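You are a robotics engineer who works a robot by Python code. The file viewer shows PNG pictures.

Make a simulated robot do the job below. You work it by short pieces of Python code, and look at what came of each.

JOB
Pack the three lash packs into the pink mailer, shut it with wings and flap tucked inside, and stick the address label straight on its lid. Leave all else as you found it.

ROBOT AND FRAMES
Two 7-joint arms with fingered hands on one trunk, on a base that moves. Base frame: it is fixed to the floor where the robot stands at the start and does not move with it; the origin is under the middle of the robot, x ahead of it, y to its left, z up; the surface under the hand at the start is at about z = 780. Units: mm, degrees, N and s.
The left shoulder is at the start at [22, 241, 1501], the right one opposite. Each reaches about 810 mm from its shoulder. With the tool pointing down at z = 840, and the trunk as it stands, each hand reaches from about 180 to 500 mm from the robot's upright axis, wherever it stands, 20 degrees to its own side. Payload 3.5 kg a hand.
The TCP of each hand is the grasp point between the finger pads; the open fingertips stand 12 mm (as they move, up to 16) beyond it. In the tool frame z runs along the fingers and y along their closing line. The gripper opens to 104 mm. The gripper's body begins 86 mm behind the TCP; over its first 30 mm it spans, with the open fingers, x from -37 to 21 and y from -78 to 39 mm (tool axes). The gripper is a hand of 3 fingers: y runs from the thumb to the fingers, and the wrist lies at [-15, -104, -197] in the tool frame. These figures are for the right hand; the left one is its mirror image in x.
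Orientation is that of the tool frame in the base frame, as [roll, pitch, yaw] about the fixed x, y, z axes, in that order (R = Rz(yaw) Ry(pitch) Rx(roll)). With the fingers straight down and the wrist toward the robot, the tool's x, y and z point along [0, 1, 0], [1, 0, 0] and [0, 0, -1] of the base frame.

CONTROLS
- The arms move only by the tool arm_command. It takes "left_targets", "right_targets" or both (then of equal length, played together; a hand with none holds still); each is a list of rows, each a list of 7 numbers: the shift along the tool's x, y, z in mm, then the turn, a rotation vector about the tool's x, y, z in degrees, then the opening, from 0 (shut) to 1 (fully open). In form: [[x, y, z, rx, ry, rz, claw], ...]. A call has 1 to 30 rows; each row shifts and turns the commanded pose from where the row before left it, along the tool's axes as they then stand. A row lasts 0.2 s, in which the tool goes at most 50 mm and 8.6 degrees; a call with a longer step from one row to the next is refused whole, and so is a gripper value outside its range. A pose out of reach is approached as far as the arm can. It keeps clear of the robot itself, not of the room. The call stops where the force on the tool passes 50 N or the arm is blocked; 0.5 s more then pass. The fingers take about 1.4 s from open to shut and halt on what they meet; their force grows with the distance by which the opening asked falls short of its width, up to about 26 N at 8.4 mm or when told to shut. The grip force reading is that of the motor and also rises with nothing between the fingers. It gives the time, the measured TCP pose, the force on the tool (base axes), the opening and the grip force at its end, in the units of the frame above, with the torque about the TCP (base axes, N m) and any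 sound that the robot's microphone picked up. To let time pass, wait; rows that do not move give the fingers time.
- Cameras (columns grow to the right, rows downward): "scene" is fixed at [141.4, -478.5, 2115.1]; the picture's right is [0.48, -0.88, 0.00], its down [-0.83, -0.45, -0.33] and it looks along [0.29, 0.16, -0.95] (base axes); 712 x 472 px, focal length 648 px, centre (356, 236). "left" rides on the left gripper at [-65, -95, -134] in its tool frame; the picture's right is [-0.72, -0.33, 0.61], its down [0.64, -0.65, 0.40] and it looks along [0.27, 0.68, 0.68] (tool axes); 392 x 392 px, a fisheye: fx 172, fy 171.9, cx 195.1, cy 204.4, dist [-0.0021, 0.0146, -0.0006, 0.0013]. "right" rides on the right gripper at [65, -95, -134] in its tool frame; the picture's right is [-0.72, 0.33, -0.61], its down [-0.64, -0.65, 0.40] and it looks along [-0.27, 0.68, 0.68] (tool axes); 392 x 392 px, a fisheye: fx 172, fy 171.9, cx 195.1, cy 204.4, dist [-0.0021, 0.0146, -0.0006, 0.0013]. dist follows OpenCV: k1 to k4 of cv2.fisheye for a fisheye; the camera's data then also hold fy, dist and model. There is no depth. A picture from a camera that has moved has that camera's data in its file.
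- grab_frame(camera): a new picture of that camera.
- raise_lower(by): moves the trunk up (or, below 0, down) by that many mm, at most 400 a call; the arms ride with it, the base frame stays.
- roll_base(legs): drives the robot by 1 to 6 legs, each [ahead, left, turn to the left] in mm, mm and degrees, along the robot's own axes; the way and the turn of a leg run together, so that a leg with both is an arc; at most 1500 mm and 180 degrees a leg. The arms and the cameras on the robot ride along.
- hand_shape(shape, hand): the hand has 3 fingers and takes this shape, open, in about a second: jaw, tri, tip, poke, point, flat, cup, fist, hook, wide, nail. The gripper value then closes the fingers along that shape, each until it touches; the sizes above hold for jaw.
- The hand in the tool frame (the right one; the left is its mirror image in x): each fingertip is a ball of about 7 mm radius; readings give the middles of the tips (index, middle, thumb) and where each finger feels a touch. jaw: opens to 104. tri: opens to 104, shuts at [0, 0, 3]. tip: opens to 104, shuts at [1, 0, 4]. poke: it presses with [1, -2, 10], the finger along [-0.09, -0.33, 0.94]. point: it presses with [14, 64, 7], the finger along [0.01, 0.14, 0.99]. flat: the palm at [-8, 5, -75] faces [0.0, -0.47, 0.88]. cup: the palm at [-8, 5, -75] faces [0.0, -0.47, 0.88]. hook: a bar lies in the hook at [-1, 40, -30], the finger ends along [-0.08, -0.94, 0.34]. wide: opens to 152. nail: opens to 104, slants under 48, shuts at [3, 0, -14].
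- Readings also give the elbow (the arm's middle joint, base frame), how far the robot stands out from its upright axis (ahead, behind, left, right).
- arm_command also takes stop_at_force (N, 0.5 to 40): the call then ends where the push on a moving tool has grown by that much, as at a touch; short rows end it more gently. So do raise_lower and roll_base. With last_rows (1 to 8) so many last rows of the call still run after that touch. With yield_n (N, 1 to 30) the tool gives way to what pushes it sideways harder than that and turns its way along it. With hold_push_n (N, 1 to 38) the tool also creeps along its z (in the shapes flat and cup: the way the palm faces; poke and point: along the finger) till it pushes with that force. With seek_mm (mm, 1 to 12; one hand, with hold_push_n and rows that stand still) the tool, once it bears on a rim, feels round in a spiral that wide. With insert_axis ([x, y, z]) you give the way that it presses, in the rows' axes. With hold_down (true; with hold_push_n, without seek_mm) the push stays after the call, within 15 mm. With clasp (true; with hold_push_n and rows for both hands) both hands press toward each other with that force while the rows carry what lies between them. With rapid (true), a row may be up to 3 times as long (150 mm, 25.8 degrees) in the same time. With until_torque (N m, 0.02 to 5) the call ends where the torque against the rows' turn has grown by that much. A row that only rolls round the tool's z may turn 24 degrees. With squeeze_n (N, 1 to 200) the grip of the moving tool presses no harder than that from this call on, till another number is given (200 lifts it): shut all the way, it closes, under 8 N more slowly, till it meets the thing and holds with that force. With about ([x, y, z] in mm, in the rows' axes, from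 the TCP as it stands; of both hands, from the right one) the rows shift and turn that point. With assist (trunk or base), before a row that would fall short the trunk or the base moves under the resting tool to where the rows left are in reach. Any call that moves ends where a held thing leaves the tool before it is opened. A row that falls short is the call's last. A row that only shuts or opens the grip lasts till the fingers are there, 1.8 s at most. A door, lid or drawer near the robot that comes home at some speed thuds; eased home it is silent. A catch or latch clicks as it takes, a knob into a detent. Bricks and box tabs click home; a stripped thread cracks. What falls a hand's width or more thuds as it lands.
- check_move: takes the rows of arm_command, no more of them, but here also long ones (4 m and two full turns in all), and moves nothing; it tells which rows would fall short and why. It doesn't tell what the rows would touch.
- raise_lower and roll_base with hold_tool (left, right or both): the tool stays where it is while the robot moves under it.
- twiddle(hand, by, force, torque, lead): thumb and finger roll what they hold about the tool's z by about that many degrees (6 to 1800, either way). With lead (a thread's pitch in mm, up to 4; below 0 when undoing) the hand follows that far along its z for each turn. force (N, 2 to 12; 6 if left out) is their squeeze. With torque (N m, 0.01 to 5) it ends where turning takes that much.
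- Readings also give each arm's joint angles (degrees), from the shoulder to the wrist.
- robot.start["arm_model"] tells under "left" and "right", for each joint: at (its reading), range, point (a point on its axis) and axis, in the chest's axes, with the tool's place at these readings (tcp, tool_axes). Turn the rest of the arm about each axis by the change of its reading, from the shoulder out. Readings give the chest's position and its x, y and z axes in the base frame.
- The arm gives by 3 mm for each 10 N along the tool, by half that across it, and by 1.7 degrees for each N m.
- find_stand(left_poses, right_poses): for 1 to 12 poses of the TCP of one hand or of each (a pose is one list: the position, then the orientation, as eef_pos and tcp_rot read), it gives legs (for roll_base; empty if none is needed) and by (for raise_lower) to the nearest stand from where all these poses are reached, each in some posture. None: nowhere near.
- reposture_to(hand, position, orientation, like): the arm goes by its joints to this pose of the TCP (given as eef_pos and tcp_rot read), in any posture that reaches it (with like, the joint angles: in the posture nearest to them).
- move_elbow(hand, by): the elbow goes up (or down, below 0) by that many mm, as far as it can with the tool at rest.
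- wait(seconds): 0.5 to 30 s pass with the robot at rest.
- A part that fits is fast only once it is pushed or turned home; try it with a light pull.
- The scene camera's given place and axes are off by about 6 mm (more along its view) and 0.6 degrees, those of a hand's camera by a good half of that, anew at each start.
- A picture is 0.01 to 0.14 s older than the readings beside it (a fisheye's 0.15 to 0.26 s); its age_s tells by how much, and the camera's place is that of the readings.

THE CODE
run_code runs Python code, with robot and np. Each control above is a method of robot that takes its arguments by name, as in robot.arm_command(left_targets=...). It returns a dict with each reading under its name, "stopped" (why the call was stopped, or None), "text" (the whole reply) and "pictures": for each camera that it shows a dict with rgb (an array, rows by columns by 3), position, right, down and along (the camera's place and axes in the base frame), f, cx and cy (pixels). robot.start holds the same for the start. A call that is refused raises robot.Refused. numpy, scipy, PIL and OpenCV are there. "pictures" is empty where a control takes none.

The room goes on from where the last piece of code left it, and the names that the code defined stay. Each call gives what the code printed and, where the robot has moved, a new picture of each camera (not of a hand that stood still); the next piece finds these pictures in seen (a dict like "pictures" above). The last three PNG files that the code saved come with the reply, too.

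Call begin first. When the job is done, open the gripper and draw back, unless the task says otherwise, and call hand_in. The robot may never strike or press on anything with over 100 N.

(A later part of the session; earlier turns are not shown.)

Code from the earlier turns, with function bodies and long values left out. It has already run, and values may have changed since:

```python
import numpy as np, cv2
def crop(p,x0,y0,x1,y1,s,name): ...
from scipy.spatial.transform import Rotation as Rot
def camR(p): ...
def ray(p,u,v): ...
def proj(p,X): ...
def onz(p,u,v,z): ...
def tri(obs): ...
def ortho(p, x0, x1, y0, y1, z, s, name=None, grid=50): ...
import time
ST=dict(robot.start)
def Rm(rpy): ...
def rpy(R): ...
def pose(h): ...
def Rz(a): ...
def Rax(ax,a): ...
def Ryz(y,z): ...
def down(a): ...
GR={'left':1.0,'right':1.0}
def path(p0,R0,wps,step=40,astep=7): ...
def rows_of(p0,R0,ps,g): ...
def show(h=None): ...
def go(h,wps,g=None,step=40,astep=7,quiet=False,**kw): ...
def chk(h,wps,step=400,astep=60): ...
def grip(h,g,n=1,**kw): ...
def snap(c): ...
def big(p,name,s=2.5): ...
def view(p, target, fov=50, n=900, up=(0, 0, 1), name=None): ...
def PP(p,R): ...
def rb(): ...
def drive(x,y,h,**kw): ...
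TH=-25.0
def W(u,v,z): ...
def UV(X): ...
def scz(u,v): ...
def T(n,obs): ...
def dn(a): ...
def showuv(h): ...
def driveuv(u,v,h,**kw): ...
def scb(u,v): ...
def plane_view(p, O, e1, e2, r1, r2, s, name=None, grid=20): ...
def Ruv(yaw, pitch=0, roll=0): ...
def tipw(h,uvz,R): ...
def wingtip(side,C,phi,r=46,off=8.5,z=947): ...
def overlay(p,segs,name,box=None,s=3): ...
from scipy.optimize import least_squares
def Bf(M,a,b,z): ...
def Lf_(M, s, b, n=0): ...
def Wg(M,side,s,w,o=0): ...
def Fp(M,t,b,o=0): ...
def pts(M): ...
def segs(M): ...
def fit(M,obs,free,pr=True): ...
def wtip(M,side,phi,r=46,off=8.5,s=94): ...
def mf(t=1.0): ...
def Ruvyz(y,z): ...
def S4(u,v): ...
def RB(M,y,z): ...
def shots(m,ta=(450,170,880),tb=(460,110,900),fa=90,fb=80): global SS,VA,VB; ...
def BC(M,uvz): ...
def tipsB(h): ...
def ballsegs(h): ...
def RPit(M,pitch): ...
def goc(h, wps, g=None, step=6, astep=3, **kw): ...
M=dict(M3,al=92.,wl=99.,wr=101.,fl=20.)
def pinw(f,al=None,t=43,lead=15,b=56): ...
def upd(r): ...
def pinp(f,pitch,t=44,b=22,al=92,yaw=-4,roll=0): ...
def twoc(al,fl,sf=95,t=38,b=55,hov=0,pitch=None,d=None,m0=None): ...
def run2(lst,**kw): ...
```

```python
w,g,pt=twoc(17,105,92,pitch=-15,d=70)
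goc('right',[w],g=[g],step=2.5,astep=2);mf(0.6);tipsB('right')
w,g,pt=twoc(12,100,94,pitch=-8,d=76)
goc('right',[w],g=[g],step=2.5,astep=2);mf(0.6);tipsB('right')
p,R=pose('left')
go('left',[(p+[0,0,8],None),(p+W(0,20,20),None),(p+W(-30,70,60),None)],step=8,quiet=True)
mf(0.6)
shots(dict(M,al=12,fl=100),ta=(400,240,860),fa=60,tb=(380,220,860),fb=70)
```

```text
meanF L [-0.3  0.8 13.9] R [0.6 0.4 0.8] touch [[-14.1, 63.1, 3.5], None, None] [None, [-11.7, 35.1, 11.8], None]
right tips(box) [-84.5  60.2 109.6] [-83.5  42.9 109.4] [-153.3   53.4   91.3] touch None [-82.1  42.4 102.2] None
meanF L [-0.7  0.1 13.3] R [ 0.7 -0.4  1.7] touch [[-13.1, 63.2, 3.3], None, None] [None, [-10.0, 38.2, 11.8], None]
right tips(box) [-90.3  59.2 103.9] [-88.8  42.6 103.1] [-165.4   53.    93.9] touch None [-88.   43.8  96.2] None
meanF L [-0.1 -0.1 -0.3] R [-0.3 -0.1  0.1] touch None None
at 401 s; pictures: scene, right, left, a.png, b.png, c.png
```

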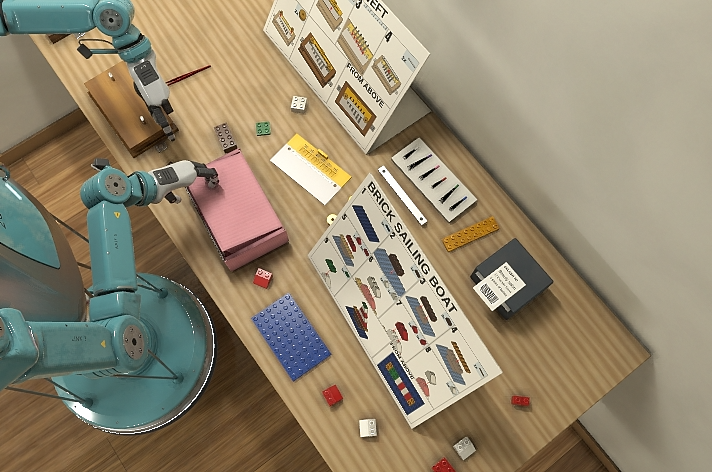

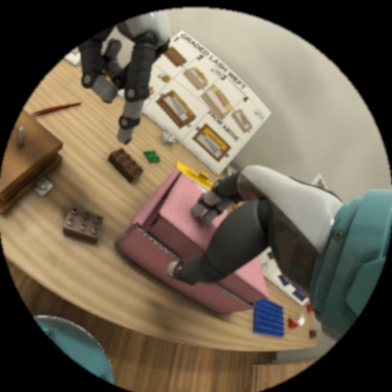

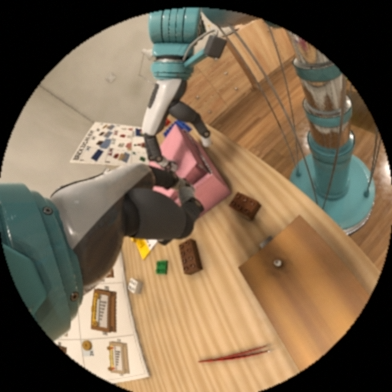

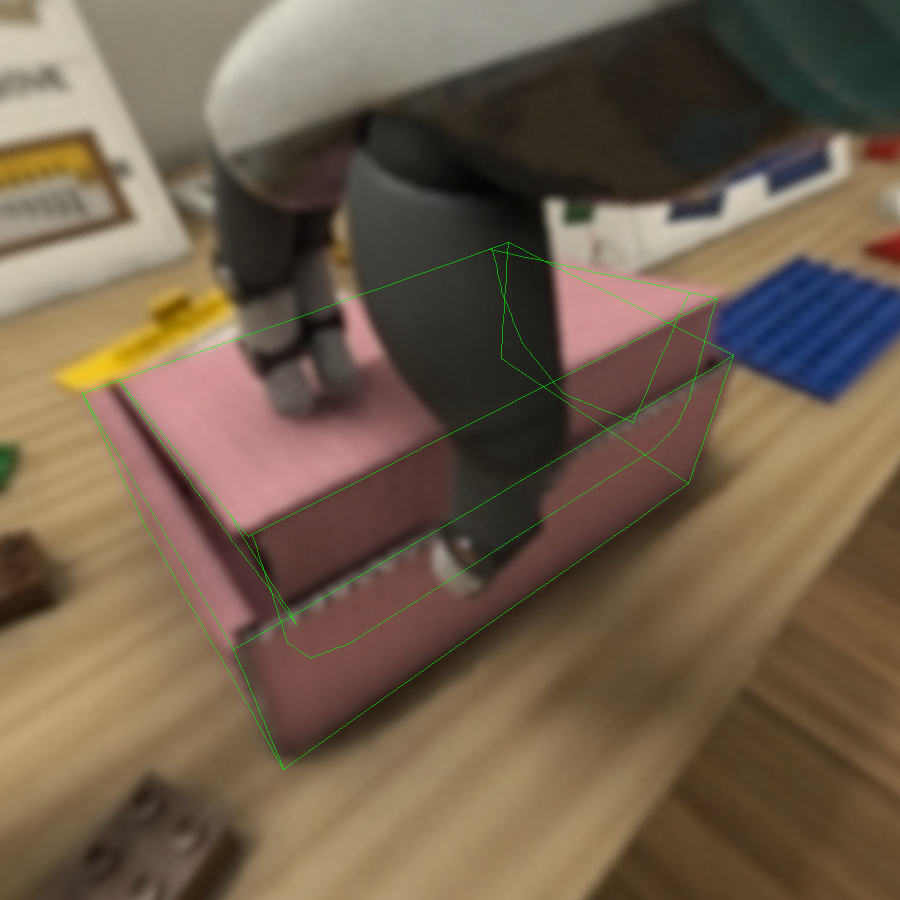

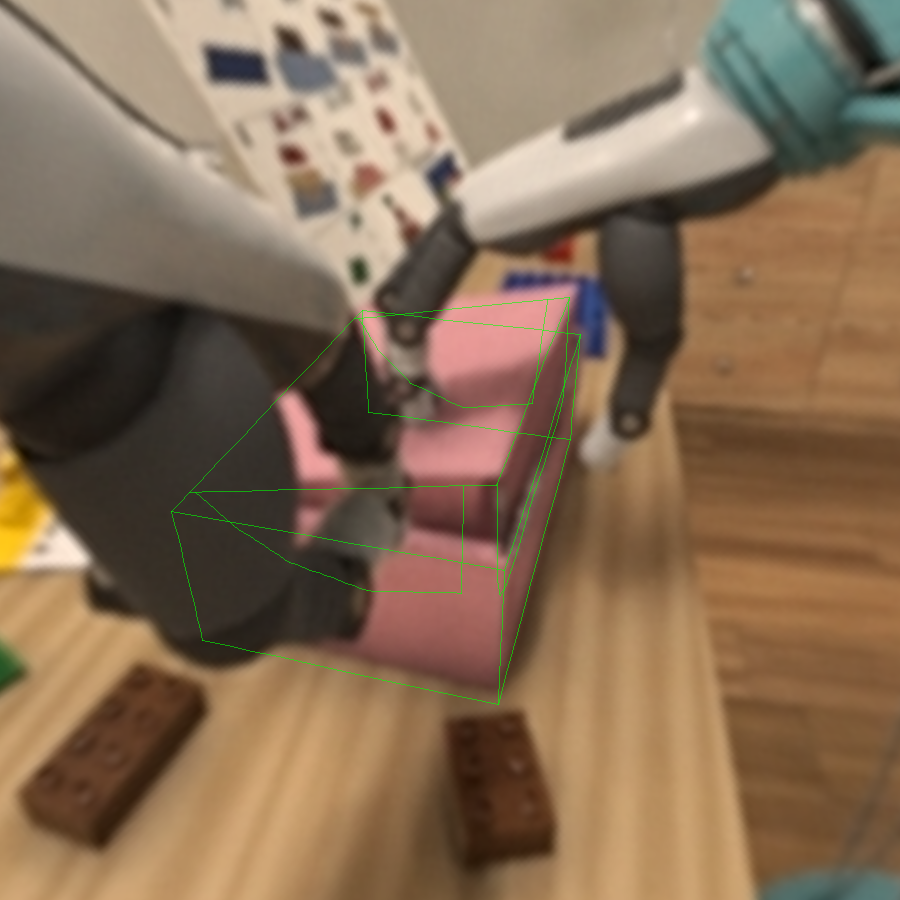

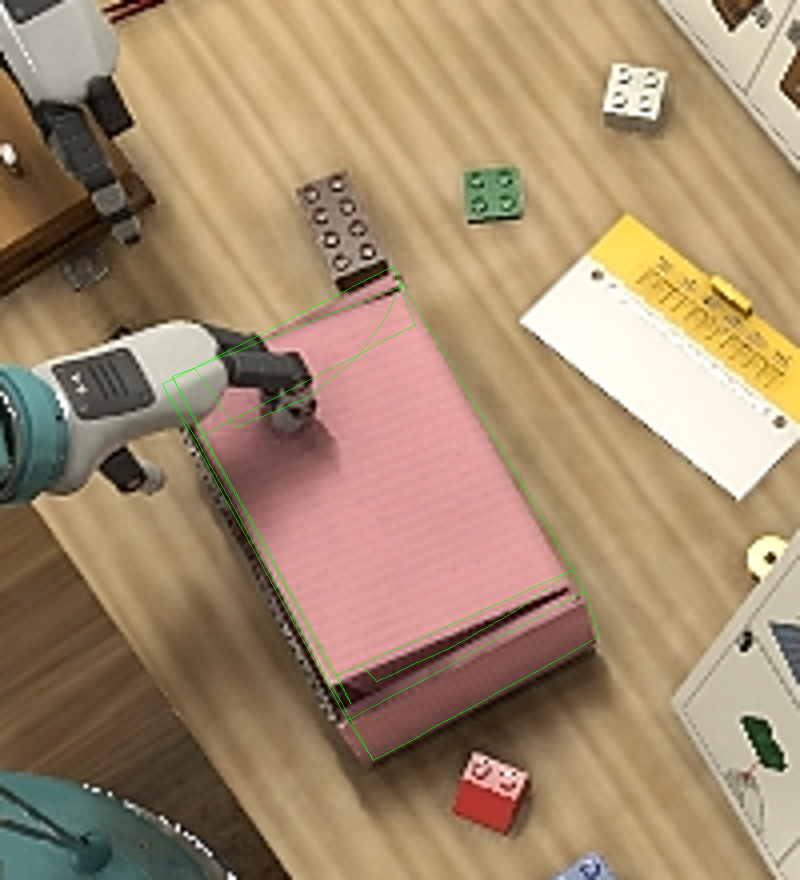

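```python
p,R=pose('right')
go('right',[(p+[0,0,25],None)],step=10,quiet=True)
go('right',[(W(*Bf(M,-112,0,73.5+24+3+11+14)),dn(M['yaw']))],step=12,g=0.0,quiet=True)
grip('right',0.0)
r=go('right',[(W(*Bf(M,-114,0,73.5+3+11+10)),dn(M['yaw']))],step=3,stop_at_force=8);mf(0.6);tipsB('right')
r=go('right',[(W(*Bf(M,-115,0,73.5+3+11-8)),dn(M['yaw']))],step=1.5,stop_at_force=8);print(r['text'][-400:]);mf(0.6);tipsB('right')
shots(dict(M,al=0,fl=90),ta=(400,240,860),fa=60,tb=(400,200,850),fb=80)
```

```text
right p [429.2  16.9 905.5] rpy [179.8   0.   59. ] F [-0.9 -1.1  0.5] gap 0.0 gf 0.1 q [ 19.  14. -56. 106. -11. -86.  62.] elb [  92.  -90. 1067.]
right p [427.   17.7 877.3] rpy [-179.8   -0.3   59. ] F [-0.3  0.8  1.6] gap 0.0 gf 21.8 q [ 18.  14. -56. 101. -12. -81.  64.] elb [  90.  -85. 1065.]
  err [-1.6  0.2 -0.2] 0.4 
meanF L [-0.2  0.1  0.4] R [ 0.2 -0.1  1. ] touch None None
right tips(box) [-112.3    6.5   93.3] [-114.5   -9.8   94.3] [-117.9   -0.8   96.7] touch
right p [428.2  17.6 861.7] rpy [179.9   0.4  59.1] F [ 0.4 -0.5  4.6] gap 0.0 gf 21.9 q [ 18.  13. -57.  98. -14. -78.  65.] elb [  90.  -80. 1062.]
  err [ 0.4 -0.4  2.2] 0.4 
.5, 13.2, -56.7, 97.5, -13.5, -78.1, 64.9]
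right_elbow: [89.7, -79.6, 1061.5]
right joints allow a turn about the tool's z of: [40.0, -180.0]
trunk travel left (down, up): [-443.0, 311.0]
robot x, y, heading: [93.1, 232.1, -25.2]
stands out: [491.0, 240.0, 481.0, 353.0]
chest position: [109.0, 228.0, 1348.0]
chest axes: [[0.9037, -0.4261, -0.0415], [0.4265, 0.9045, 0.0], [0.0375, -0.0177, 0.9991]]
meanF L [-0.2 -0.2  0.2] R [ 0.4 -0.1  4.6] touch None None
right tips(box) [-111.2    7.    77.8] [-113.3   -9.3   78.9] [-116.8   -0.2   81.2] touch
at 411 s; pictures: scene, right, a.png, b.png, c.png
```

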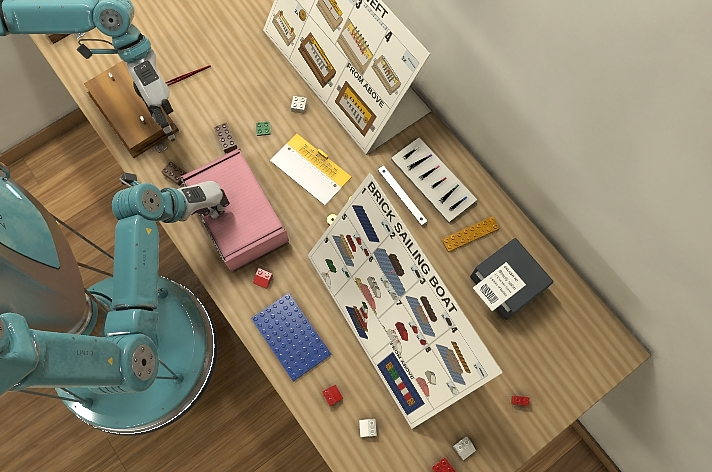

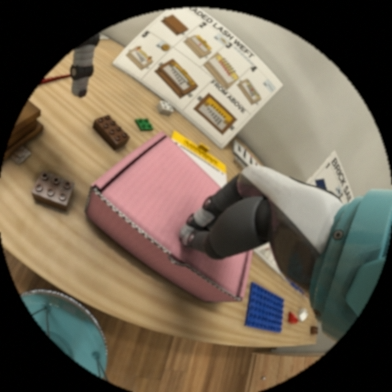

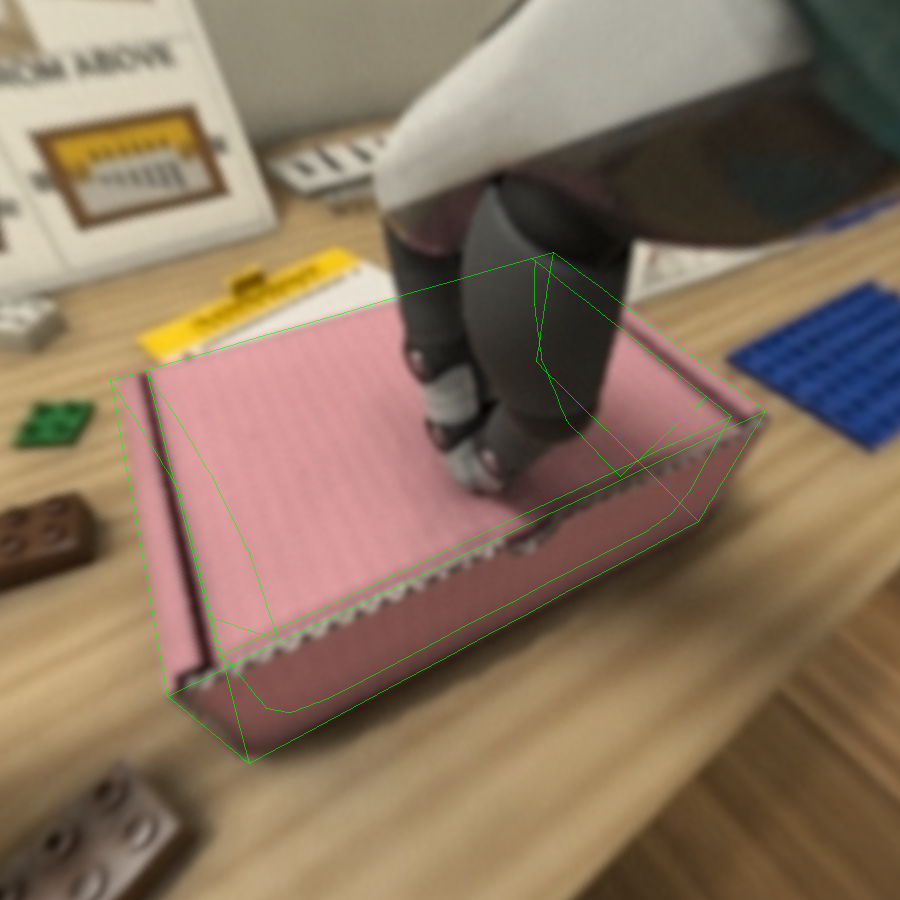

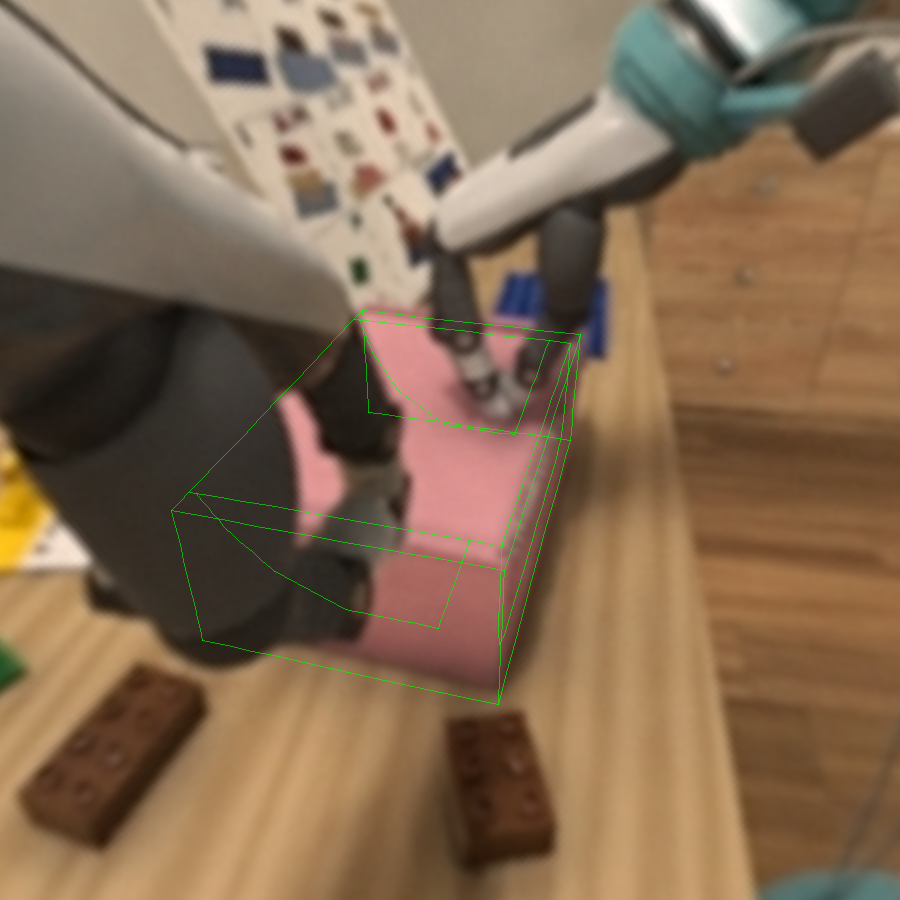

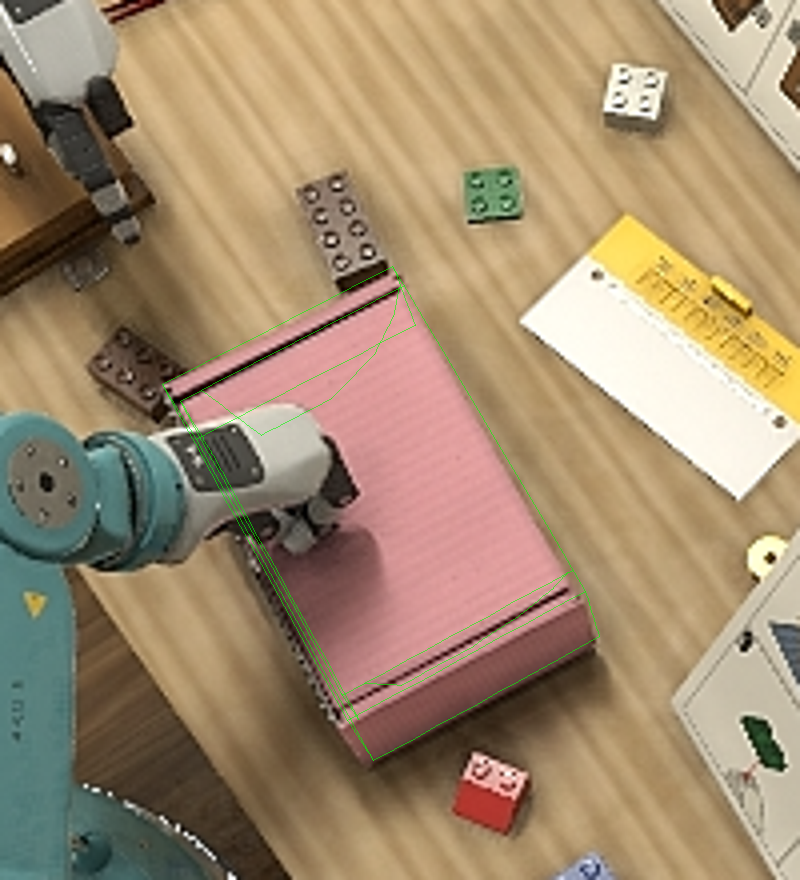

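```python
for i in range(4):
    r=upd(robot.arm_command(right_targets=[[0,0,1.0,0,0,0,0]]+[[0,0,0,0,0,0,0]]*3));tipsB('right');print(r.get('right_mean force'),[k for k in r if k not in robot.start])
    if r['right_mean force'][2]>9: break
p,R=pose('right')
go('right',[(p+[0,0,15],None)],step=3,quiet=True)
go('right',[(W(330,120,900),dn(5))],step=15,quiet=True)
mf(3)
shots(dict(M,al=0,fl=90),ta=(400,240,860),fa=50,tb=(410,190,840),fb=80)
```

```text
right tips(box) [-111.6    7.3   78. ] [-113.3   -9.    78.9] [-116.1   -1.3   80.1] touch
[-1.63, -0.91, 8.64] ['left_mean force', 'right_mean force', "right joints allow a turn about the tool's z of"]
right tips(box) [-111.6    7.3   78. ] [-113.3   -9.    78.9] [-116.1   -1.3   80.1] touch
[-1.63, -1.08, 8.87] ['left_mean force', 'right_mean force', "right joints allow a turn about the tool's z of"]
right tips(box) [-111.5    7.3   77.9] [-113.2   -8.9   78.7] [-116.    -1.2   80. ] touch
[-1.28, -1.58, 10.81] ['left_mean force', 'right_mean force', "right joints allow a turn about the tool's z of"]
meanF L [-0.1 -0.   0.2] R [-0.1  0.   0. ] touch None None
at 419 s; pictures: scene, right, a.png, b.png, c.png
```

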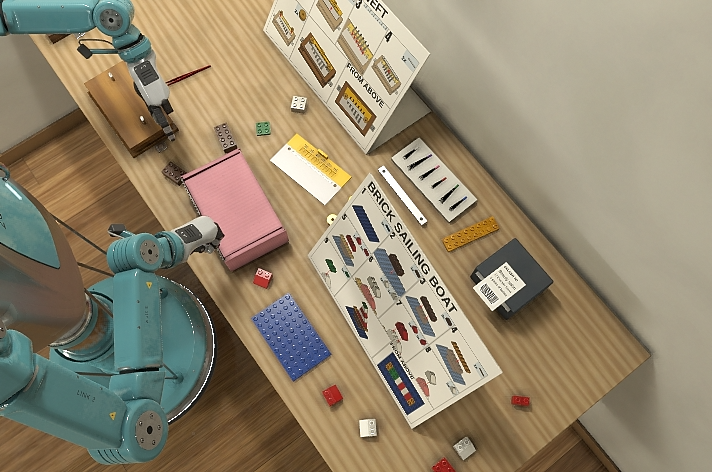

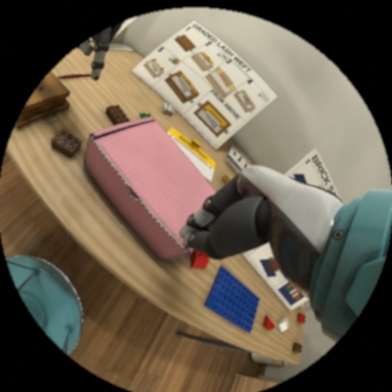

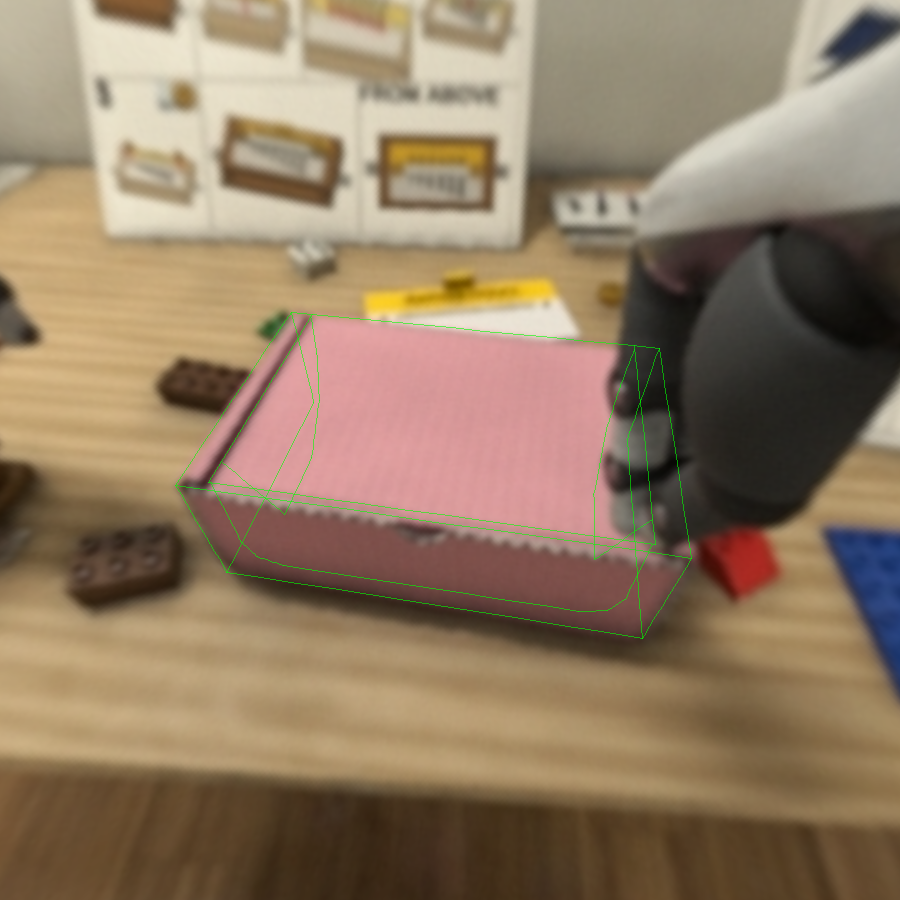

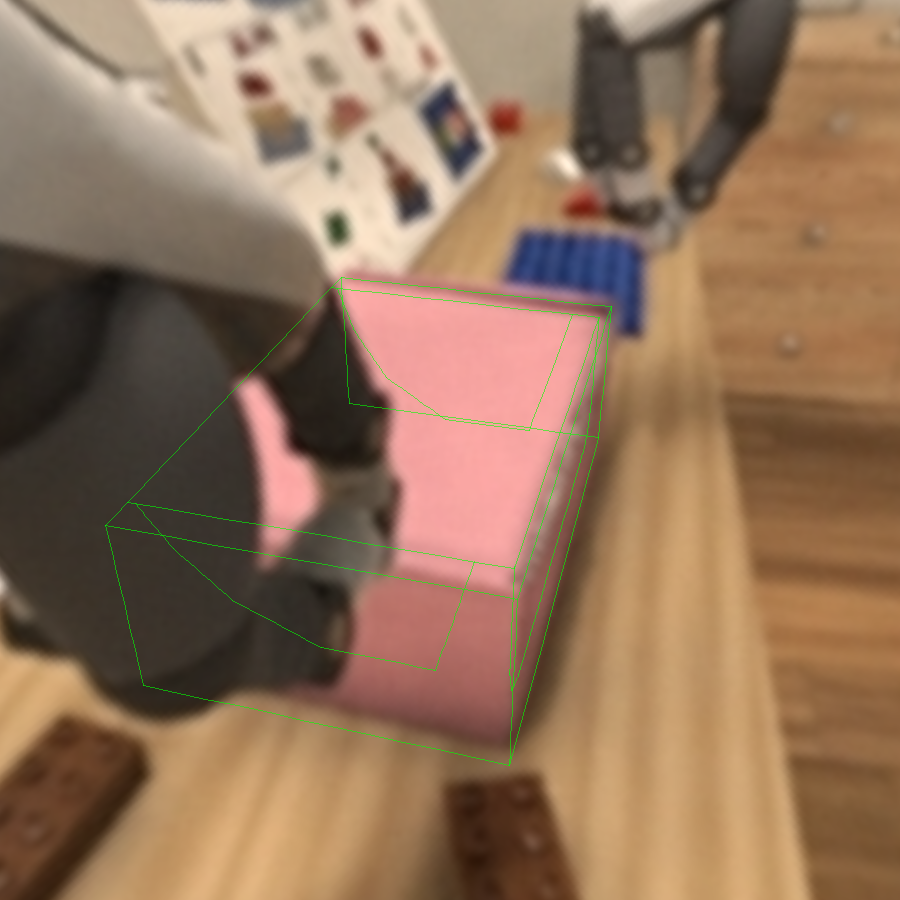

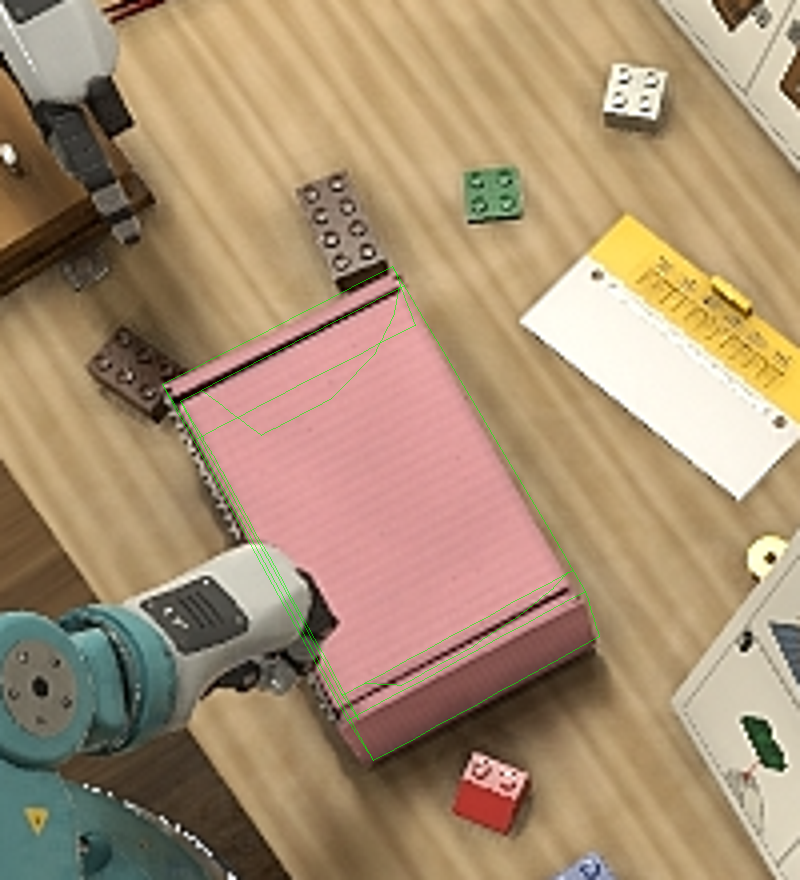

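```python
AM=robot.start['arm_model']
def fk(h,q,chest=None,axes=None):
    m=AM[h];R=np.eye(3);t=np.zeros(3);P=[]
    for i in range(7):
        pt=R@np.array(m['point'][i])+t;ax=R@np.array(m['axis'][i]);P.append(pt)
        Ri=Rax(ax,q[i]-m['at'][i]);R=Ri@R;t=Ri@(t-pt)+pt
    p=R@np.array(m['tcp'])+t;Rt=R@np.array(m['tool_axes']).T
    C=np.array(ST['chest position'] if chest is None else chest);A=np.array(ST['chest axes'] if axes is None else axes).T
    return A@p+C,A@Rt,[A@x+C for x in P]
p,R,P=fk('right',ST['right_joint angles']);print(p,ST['right_eef_pos'],rpy(R),P[3],ST['right_elbow'])
def stand(u,v,h,z):
    tilt=np.interp(z,[1250,1299,1349,1379,1500],[0.095,0.065,0.0415,0.03,0.006]);off=np.interp(z,[1250,1299,1349,1500],[31,22,17,0])
    A=Rz(h+TH)@Rax([0,1,0],np.degrees(tilt));return W(u,v,z)+Rz(h+TH)@np.array([off,0,0]),A.T
def ik(h,p,R,st,n=25,seed=0):
    rg=np.array(AM[h]['range']);rs=np.random.RandomState(seed);out=[]
    def res(q):
        a,b,_=fk(h,q,*st);return np.r_[a-p,200*Rot.from_matrix(b.T@R).as_rotvec()]
    for k in range(n):
        q0=rg[:,0]+(rg[:,1]-rg[:,0])*(0.15+0.7*rs.rand(7))
        s=least_squares(res,q0,bounds=(rg[:,0]+3,rg[:,1]-3),max_nfev=40)
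        if s.cost<2: out.append((s.x,UV(fk(h,s.x,*st)[2][3])))
    return out
def RLab(gam,tilt=0,yaw=0):
    z=np.array([np.sin(np.radians(gam)),np.cos(np.radians(gam)),0]);t=np.radians(tilt)
    zz=z*np.cos(t)+np.array([0,0,-np.sin(t)]);yy=np.array([0,0,-np.cos(t)])-z*np.sin(t)
    return Rz(yaw)@Ruvyz(yy,zz)
t0=time.time()
for gam in (35,):
    print('gam',gam)
    for q,e in ik('right',W(733,-298,858),RLab(gam),stand(127,-303,0,1260),n=12): print(q.round(),e.round())
    print('box')
    for q,e in ik('right',W(395,175,878),RLab(gam,18,-6),stand(0,200,0,1349),n=12): print(q.round(),e.round())
print(time.time()-t0)
```

```text
[350.8 -30.1 900.1] [349.4, -30.0, 901.1] [180.    0.1  70. ] [  11.5 -158.6 1090.7] [10.6, -157.7, 1092.0]
gam 35
[  73.   16. -117.   60.   16.    4. -112.] [ 448. -601. 1137.]
[ 31. -11.  -1.  60.  37. -56. 115.] [ 333. -487. 1005.]
[  74.   16. -118.   60. -155.   -4.   60.] [ 449. -600. 1138.]
[ 56.  18. -80.  60. -94.  19. -33.] [ 408. -612. 1076.]
[ 31. -10.  -3.  60.  39. -55. 117.] [ 334. -492. 1005.]
[  41.   11.  -47.   60. -114.   35.  -42.] [ 368. -581. 1027.]
[  69.   17. -108.   60.  -51.    5.  -53.] [ 439. -608. 1121.]
box
[   3.   16.  -38.  102. -161.   58.  -11.] [  62. -105. 1053.]
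[  30.   32.  -76.  102. -160.   47.   27.] [ 168. -177. 1111.]
[  2.  14. -36. 102.  19. -59. 167.] [  57.  -99. 1052.]
[  41.   33.  -91.  102.   18.  -44. -140.] [ 205. -182. 1139.]
[-10. -18.  -5. 102.   9. -68. 127.] [   3.   54. 1062.]
[  16.   27.  -57.  102. -159.   52.    9.] [ 116. -154. 1079.]
[  78.   16. -142.  102.   -1.  -37.  -76.] [ 318. -106. 1255.]
1.2786128520965576
at 419 s; pictures: none, as the robot has not moved
```

```python
S_closed=snap('scene')
go('right',[(W(380,-20,1000),dn(15))],g=0.4,step=25,quiet=True)
go('left',[(W(400,520,1010),dn(-90)),(W(225,580,1010),dn(-80))],step=30);showuv('left')
r=upd(robot.raise_lower(by=80));print(r['stopped'])
r=upd(robot.roll_base(legs=[[-100,0,0]]));print(r['stopped'])
driveuv(-110,-303,0);showuv('left');showuv('right');print(ST['stands out'])
```

```text
left p [ 448.3  431.8 1011.8] rpy [-179.9    0.   -15. ] F [-0.1  0.2  0.2] gap 0.0 gf 0.0 q [  7. 103. -46. 128. 125. -31. -83.] elb [ 371.  699. 1398.]
  err [-0.7  1.2  1.8] 0.1 
left uv [ 223.8  580.8 1011.8] y [ 17. -98.  -0.] z [  -0.    0. -100.] tips [ 221.5  516.9 1011.9] [ 232.3  589.8 1069.6] [ 210.8  548.2 1038.6] elb [  41.  790. 1398.] Fuv [-0.2  0.1  0.2]
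None
None
None [-228.6 -234.8  -24.9]
uv [-108.  -309.4    0. ]
left uv [ 129.3   19.4 1092. ] y [ 18. -98.  -0.] z [  -0.   -0. -100.] tips [ 127.2  -44.5 1092.2] [ 137.8   28.5 1149.8] [ 116.4  -13.2 1118.9] elb [ -74.  231. 1452.] Fuv [ 0.1  0.5 -0.7]
right uv [ 288.9 -579.7 1078.7] y [96. 26.  0.] z [  -0.    0. -100.] tips [ 314.  -565.7 1074. ] [ 318.3 -583.4 1074.3] [ 261.5 -587.1 1076.1] elb [ -21. -808. 1279.] Fuv [-0.  -0.7  0.4]
[463.0, 240.0, 609.0, 573.0]
at 431 s; pictures: scene, right, left
```

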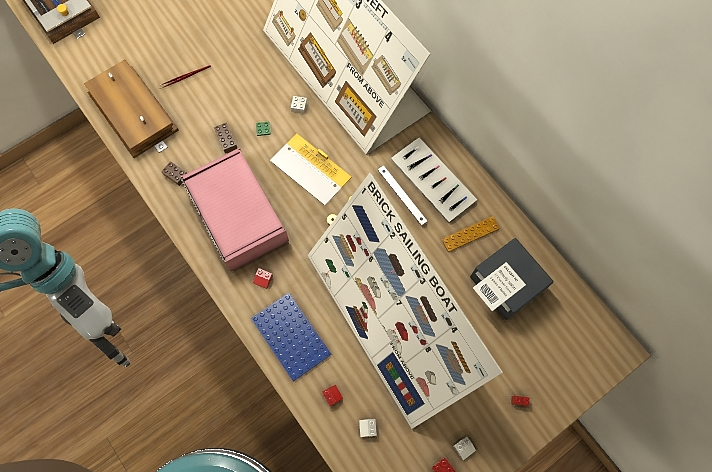

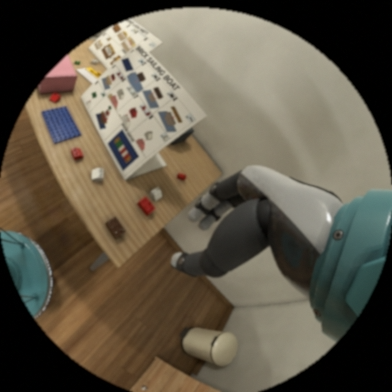

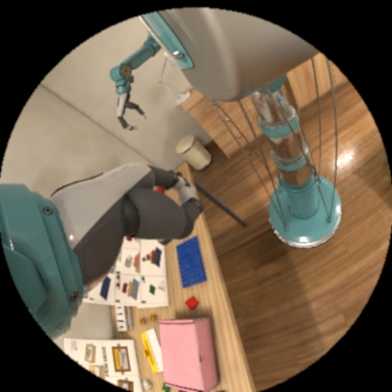

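```python
st=(np.array(ST['chest position']),np.array(ST['chest axes']))
tg=W(370,-640,1080)
sol=ik('right',tg,RLab(35),st,n=30)
sol=[s for s in sol if s[0][6]<-60 and abs(s[0][4])<70]
for q,e in sol: print(q.round(),e.round())
like=min(sol,key=lambda s:abs(s[0][2]+90))[0];print(like.round())
r=upd(robot.reposture_to(hand='right',position=[float(x) for x in tg],orientation=[float(x) for x in rpy(RLab(35))],like=[float(x) for x in like]));print(r['stopped']);show('right');showuv('right')
```

```text
[ 47.  70. -80.  82. -30.  33. -95.] [  14. -823. 1341.]
[  74.   69. -117.   82.   -3.   30. -114.] [  42. -821. 1375.]
[ 22.  65. -43.  82. -54.  41. -81.] [ -11. -813. 1297.]
[ 12.  57. -23.  82. -69.  50. -74.] [ -24. -797. 1262.]
[ 31.  68. -58.  82. -44.  37. -87.] [  -0. -820. 1318.]
[ 32.  68. -59.  82. -44.  37. -87.] [   0. -820. 1319.]
[  57.   70.  -93.   82.  -21.   32. -102.] [  24. -823. 1353.]
[  57.   70.  -93.   82.  -21.   32. -102.]
None
right p [  64.4 -737.7 1080.2] rpy [-90.    0.  -59.9] F [ 0.3 -0.1  0. ] gap 40.4 gf 0.1 q [ 53.  71. -88.  83. -25.  32. -99.] elb [-330. -758. 1348.]
right uv [ 370.1 -641.4 1080.2] y [   0.    0. -100.] z [57. 82.  0.] tips [ 378.5 -641.5 1052.3] [ 363.4 -631.3 1052.8] [ 371.7 -639.3 1108.5] elb [  21. -827. 1348.] Fuv [0.3 0.  0. ]
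at 434 s; pictures: scene, right
```

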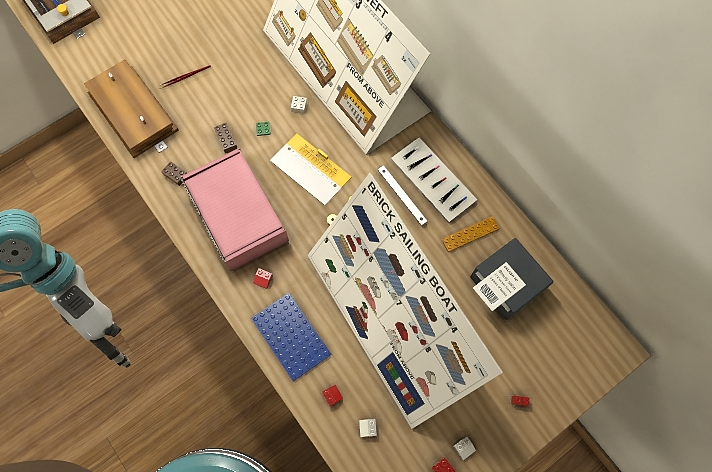

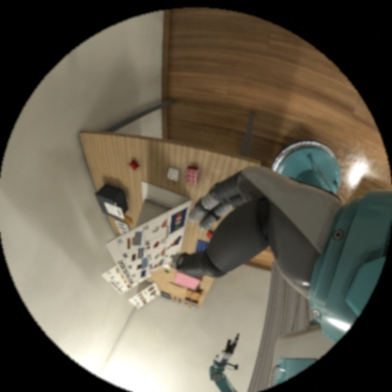

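```python
driveuv(125,-305,0)
r=upd(robot.raise_lower(by=-165));print(r['stopped'],UV(ST['chest position']));showuv('left');showuv('right')
zd=np.array([np.sin(np.radians(35)),np.cos(np.radians(35)),0])
G=np.array([733,-298,858.])
wp=[(W(680,-520,890),RLab(35)),(W(*(G-90*zd+[0,0,5])),RLab(35))]
chk('right',wp+[(W(*G),RLab(35))])
go('right',wp[:1],step=20);showuv('right')
B21=snap('right');VL1=view(B21,W(740,-320,850),70,name='a.png')
```

```text
None [ -17.2 -329.3  -25.1]
uv [ 123.6 -305.7    0. ]
None [ 157.4 -306.3 1262.4]
left uv [362.1  23.1 927.7] y [ 18. -98.  -0.] z [  -0.    0. -100.] tips [359.9 -40.8 927.9] [370.5  32.2 985.5] [349.1  -9.5 954.6] elb [ 174.  233. 1305.] Fuv [-0.2  0.6 -0.1]
right uv [ 604.2 -635.5  914.6] y [   0.    0. -100.] z [58. 82.  0.] tips [ 612.6 -635.6  886.7] [ 597.5 -625.4  887.2] [ 605.7 -633.5  942.9] elb [ 234. -826. 1161.] Fuv [ 0.5  0.9 -0.3]
every row is in reach
right fingertips at the last pose, as now bent (base frame): [[544.0, -583.0, 830.0], [535.0, -568.0, 830.0], [540.0, -578.0, 887.0]]
right p [ 397.  -759.8  892. ] rpy [-89.8   0.2 -60.2] F [ 0.4 -0.1 -1. ] gap 40.4 gf 0.0 q [ 45.  52. -67.  81. -66.  28. -64.] elb [ -35. -833. 1110.]
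  err [ 0.5 -1.1  2. ] 0.3 
right uv [ 680.9 -520.8  892. ] y [  -0.    0. -100.] z [58. 82.  0.] tips [ 689.2 -520.8  864.1] [ 674.2 -510.6  864.7] [ 682.5 -518.9  920.3] elb [ 320. -770. 1110.] Fuv [ 0.4  0.1 -1. ]
at 441 s; pictures: scene, right, left, a.png
```

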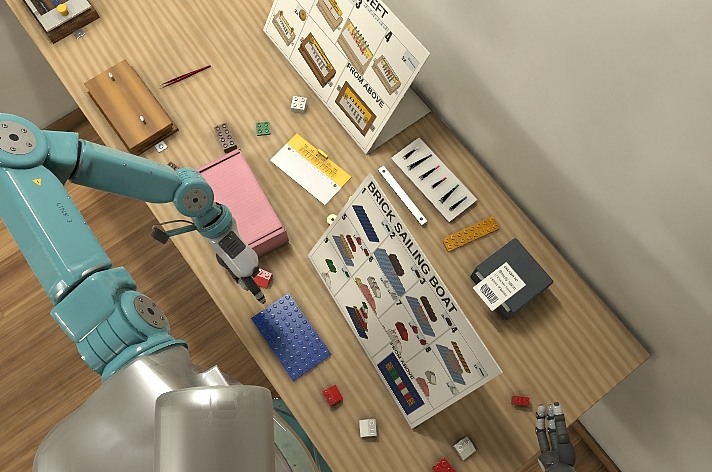

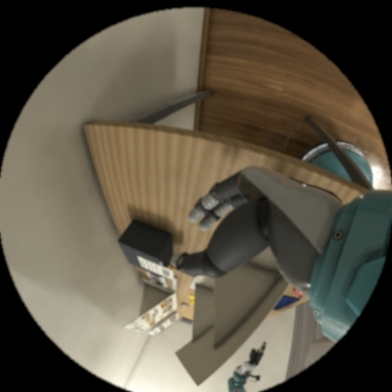

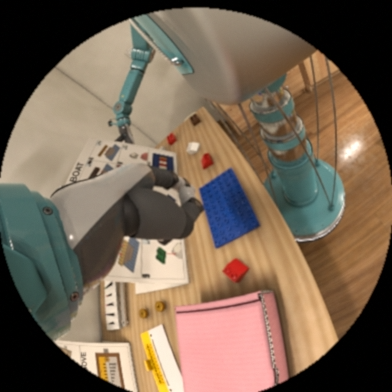

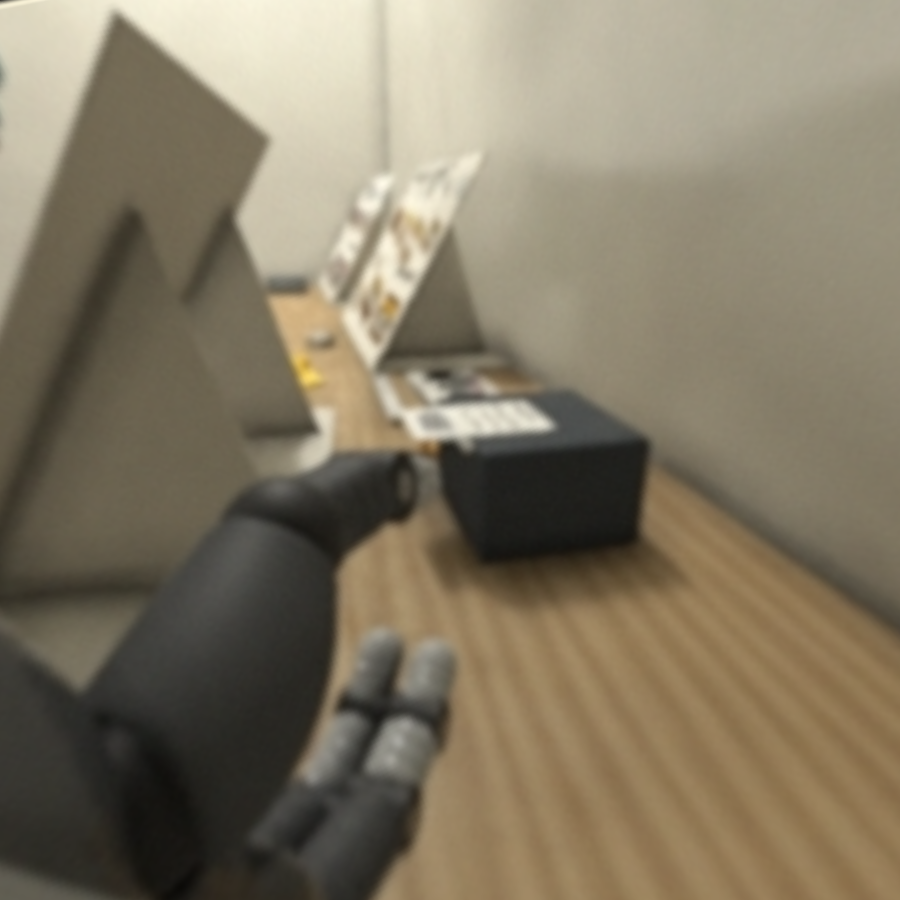

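```python
GAM=28;zd=np.array([np.sin(np.radians(GAM)),np.cos(np.radians(GAM)),0])
go('right',[(W(700,-400,885),RLab(GAM))],step=15,g=0.27,quiet=True)
B22=snap('right');VL2=view(B22,W(750,-290,855),50,name='a.png')
go('right',[(W(*(G-58*zd)),RLab(GAM))],step=10);showuv('right')
B23=snap('right');VL3=view(B23,W(750,-290,855),50,name='b.png')
crop(snap('scene'),450,230,570,350,7,'c.png')
```

```text
right p [ 490.6 -614.1  858.8] rpy [-90.    0.  -52.7] F [-0.3  0.9  0.5] gap 26.3 gf 0.1 q [ 52.  28. -75.  66. -77.  26. -56.] elb [  72. -764. 1072.]
  err [-1.5  0.7  0.8] 0.3 
right uv [ 704.2 -349.2  858.8] y [  -0.    0. -100.] z [46. 89.  0.] tips [ 711.3 -347.8  838.1] [ 696.3 -340.9  838.1] [ 704.6 -346.6  880.8] elb [ 388. -661. 1072.] Fuv [-0.7  0.7  0.5]
at 445 s; pictures: scene, right, a.png, b.png, c.png
```

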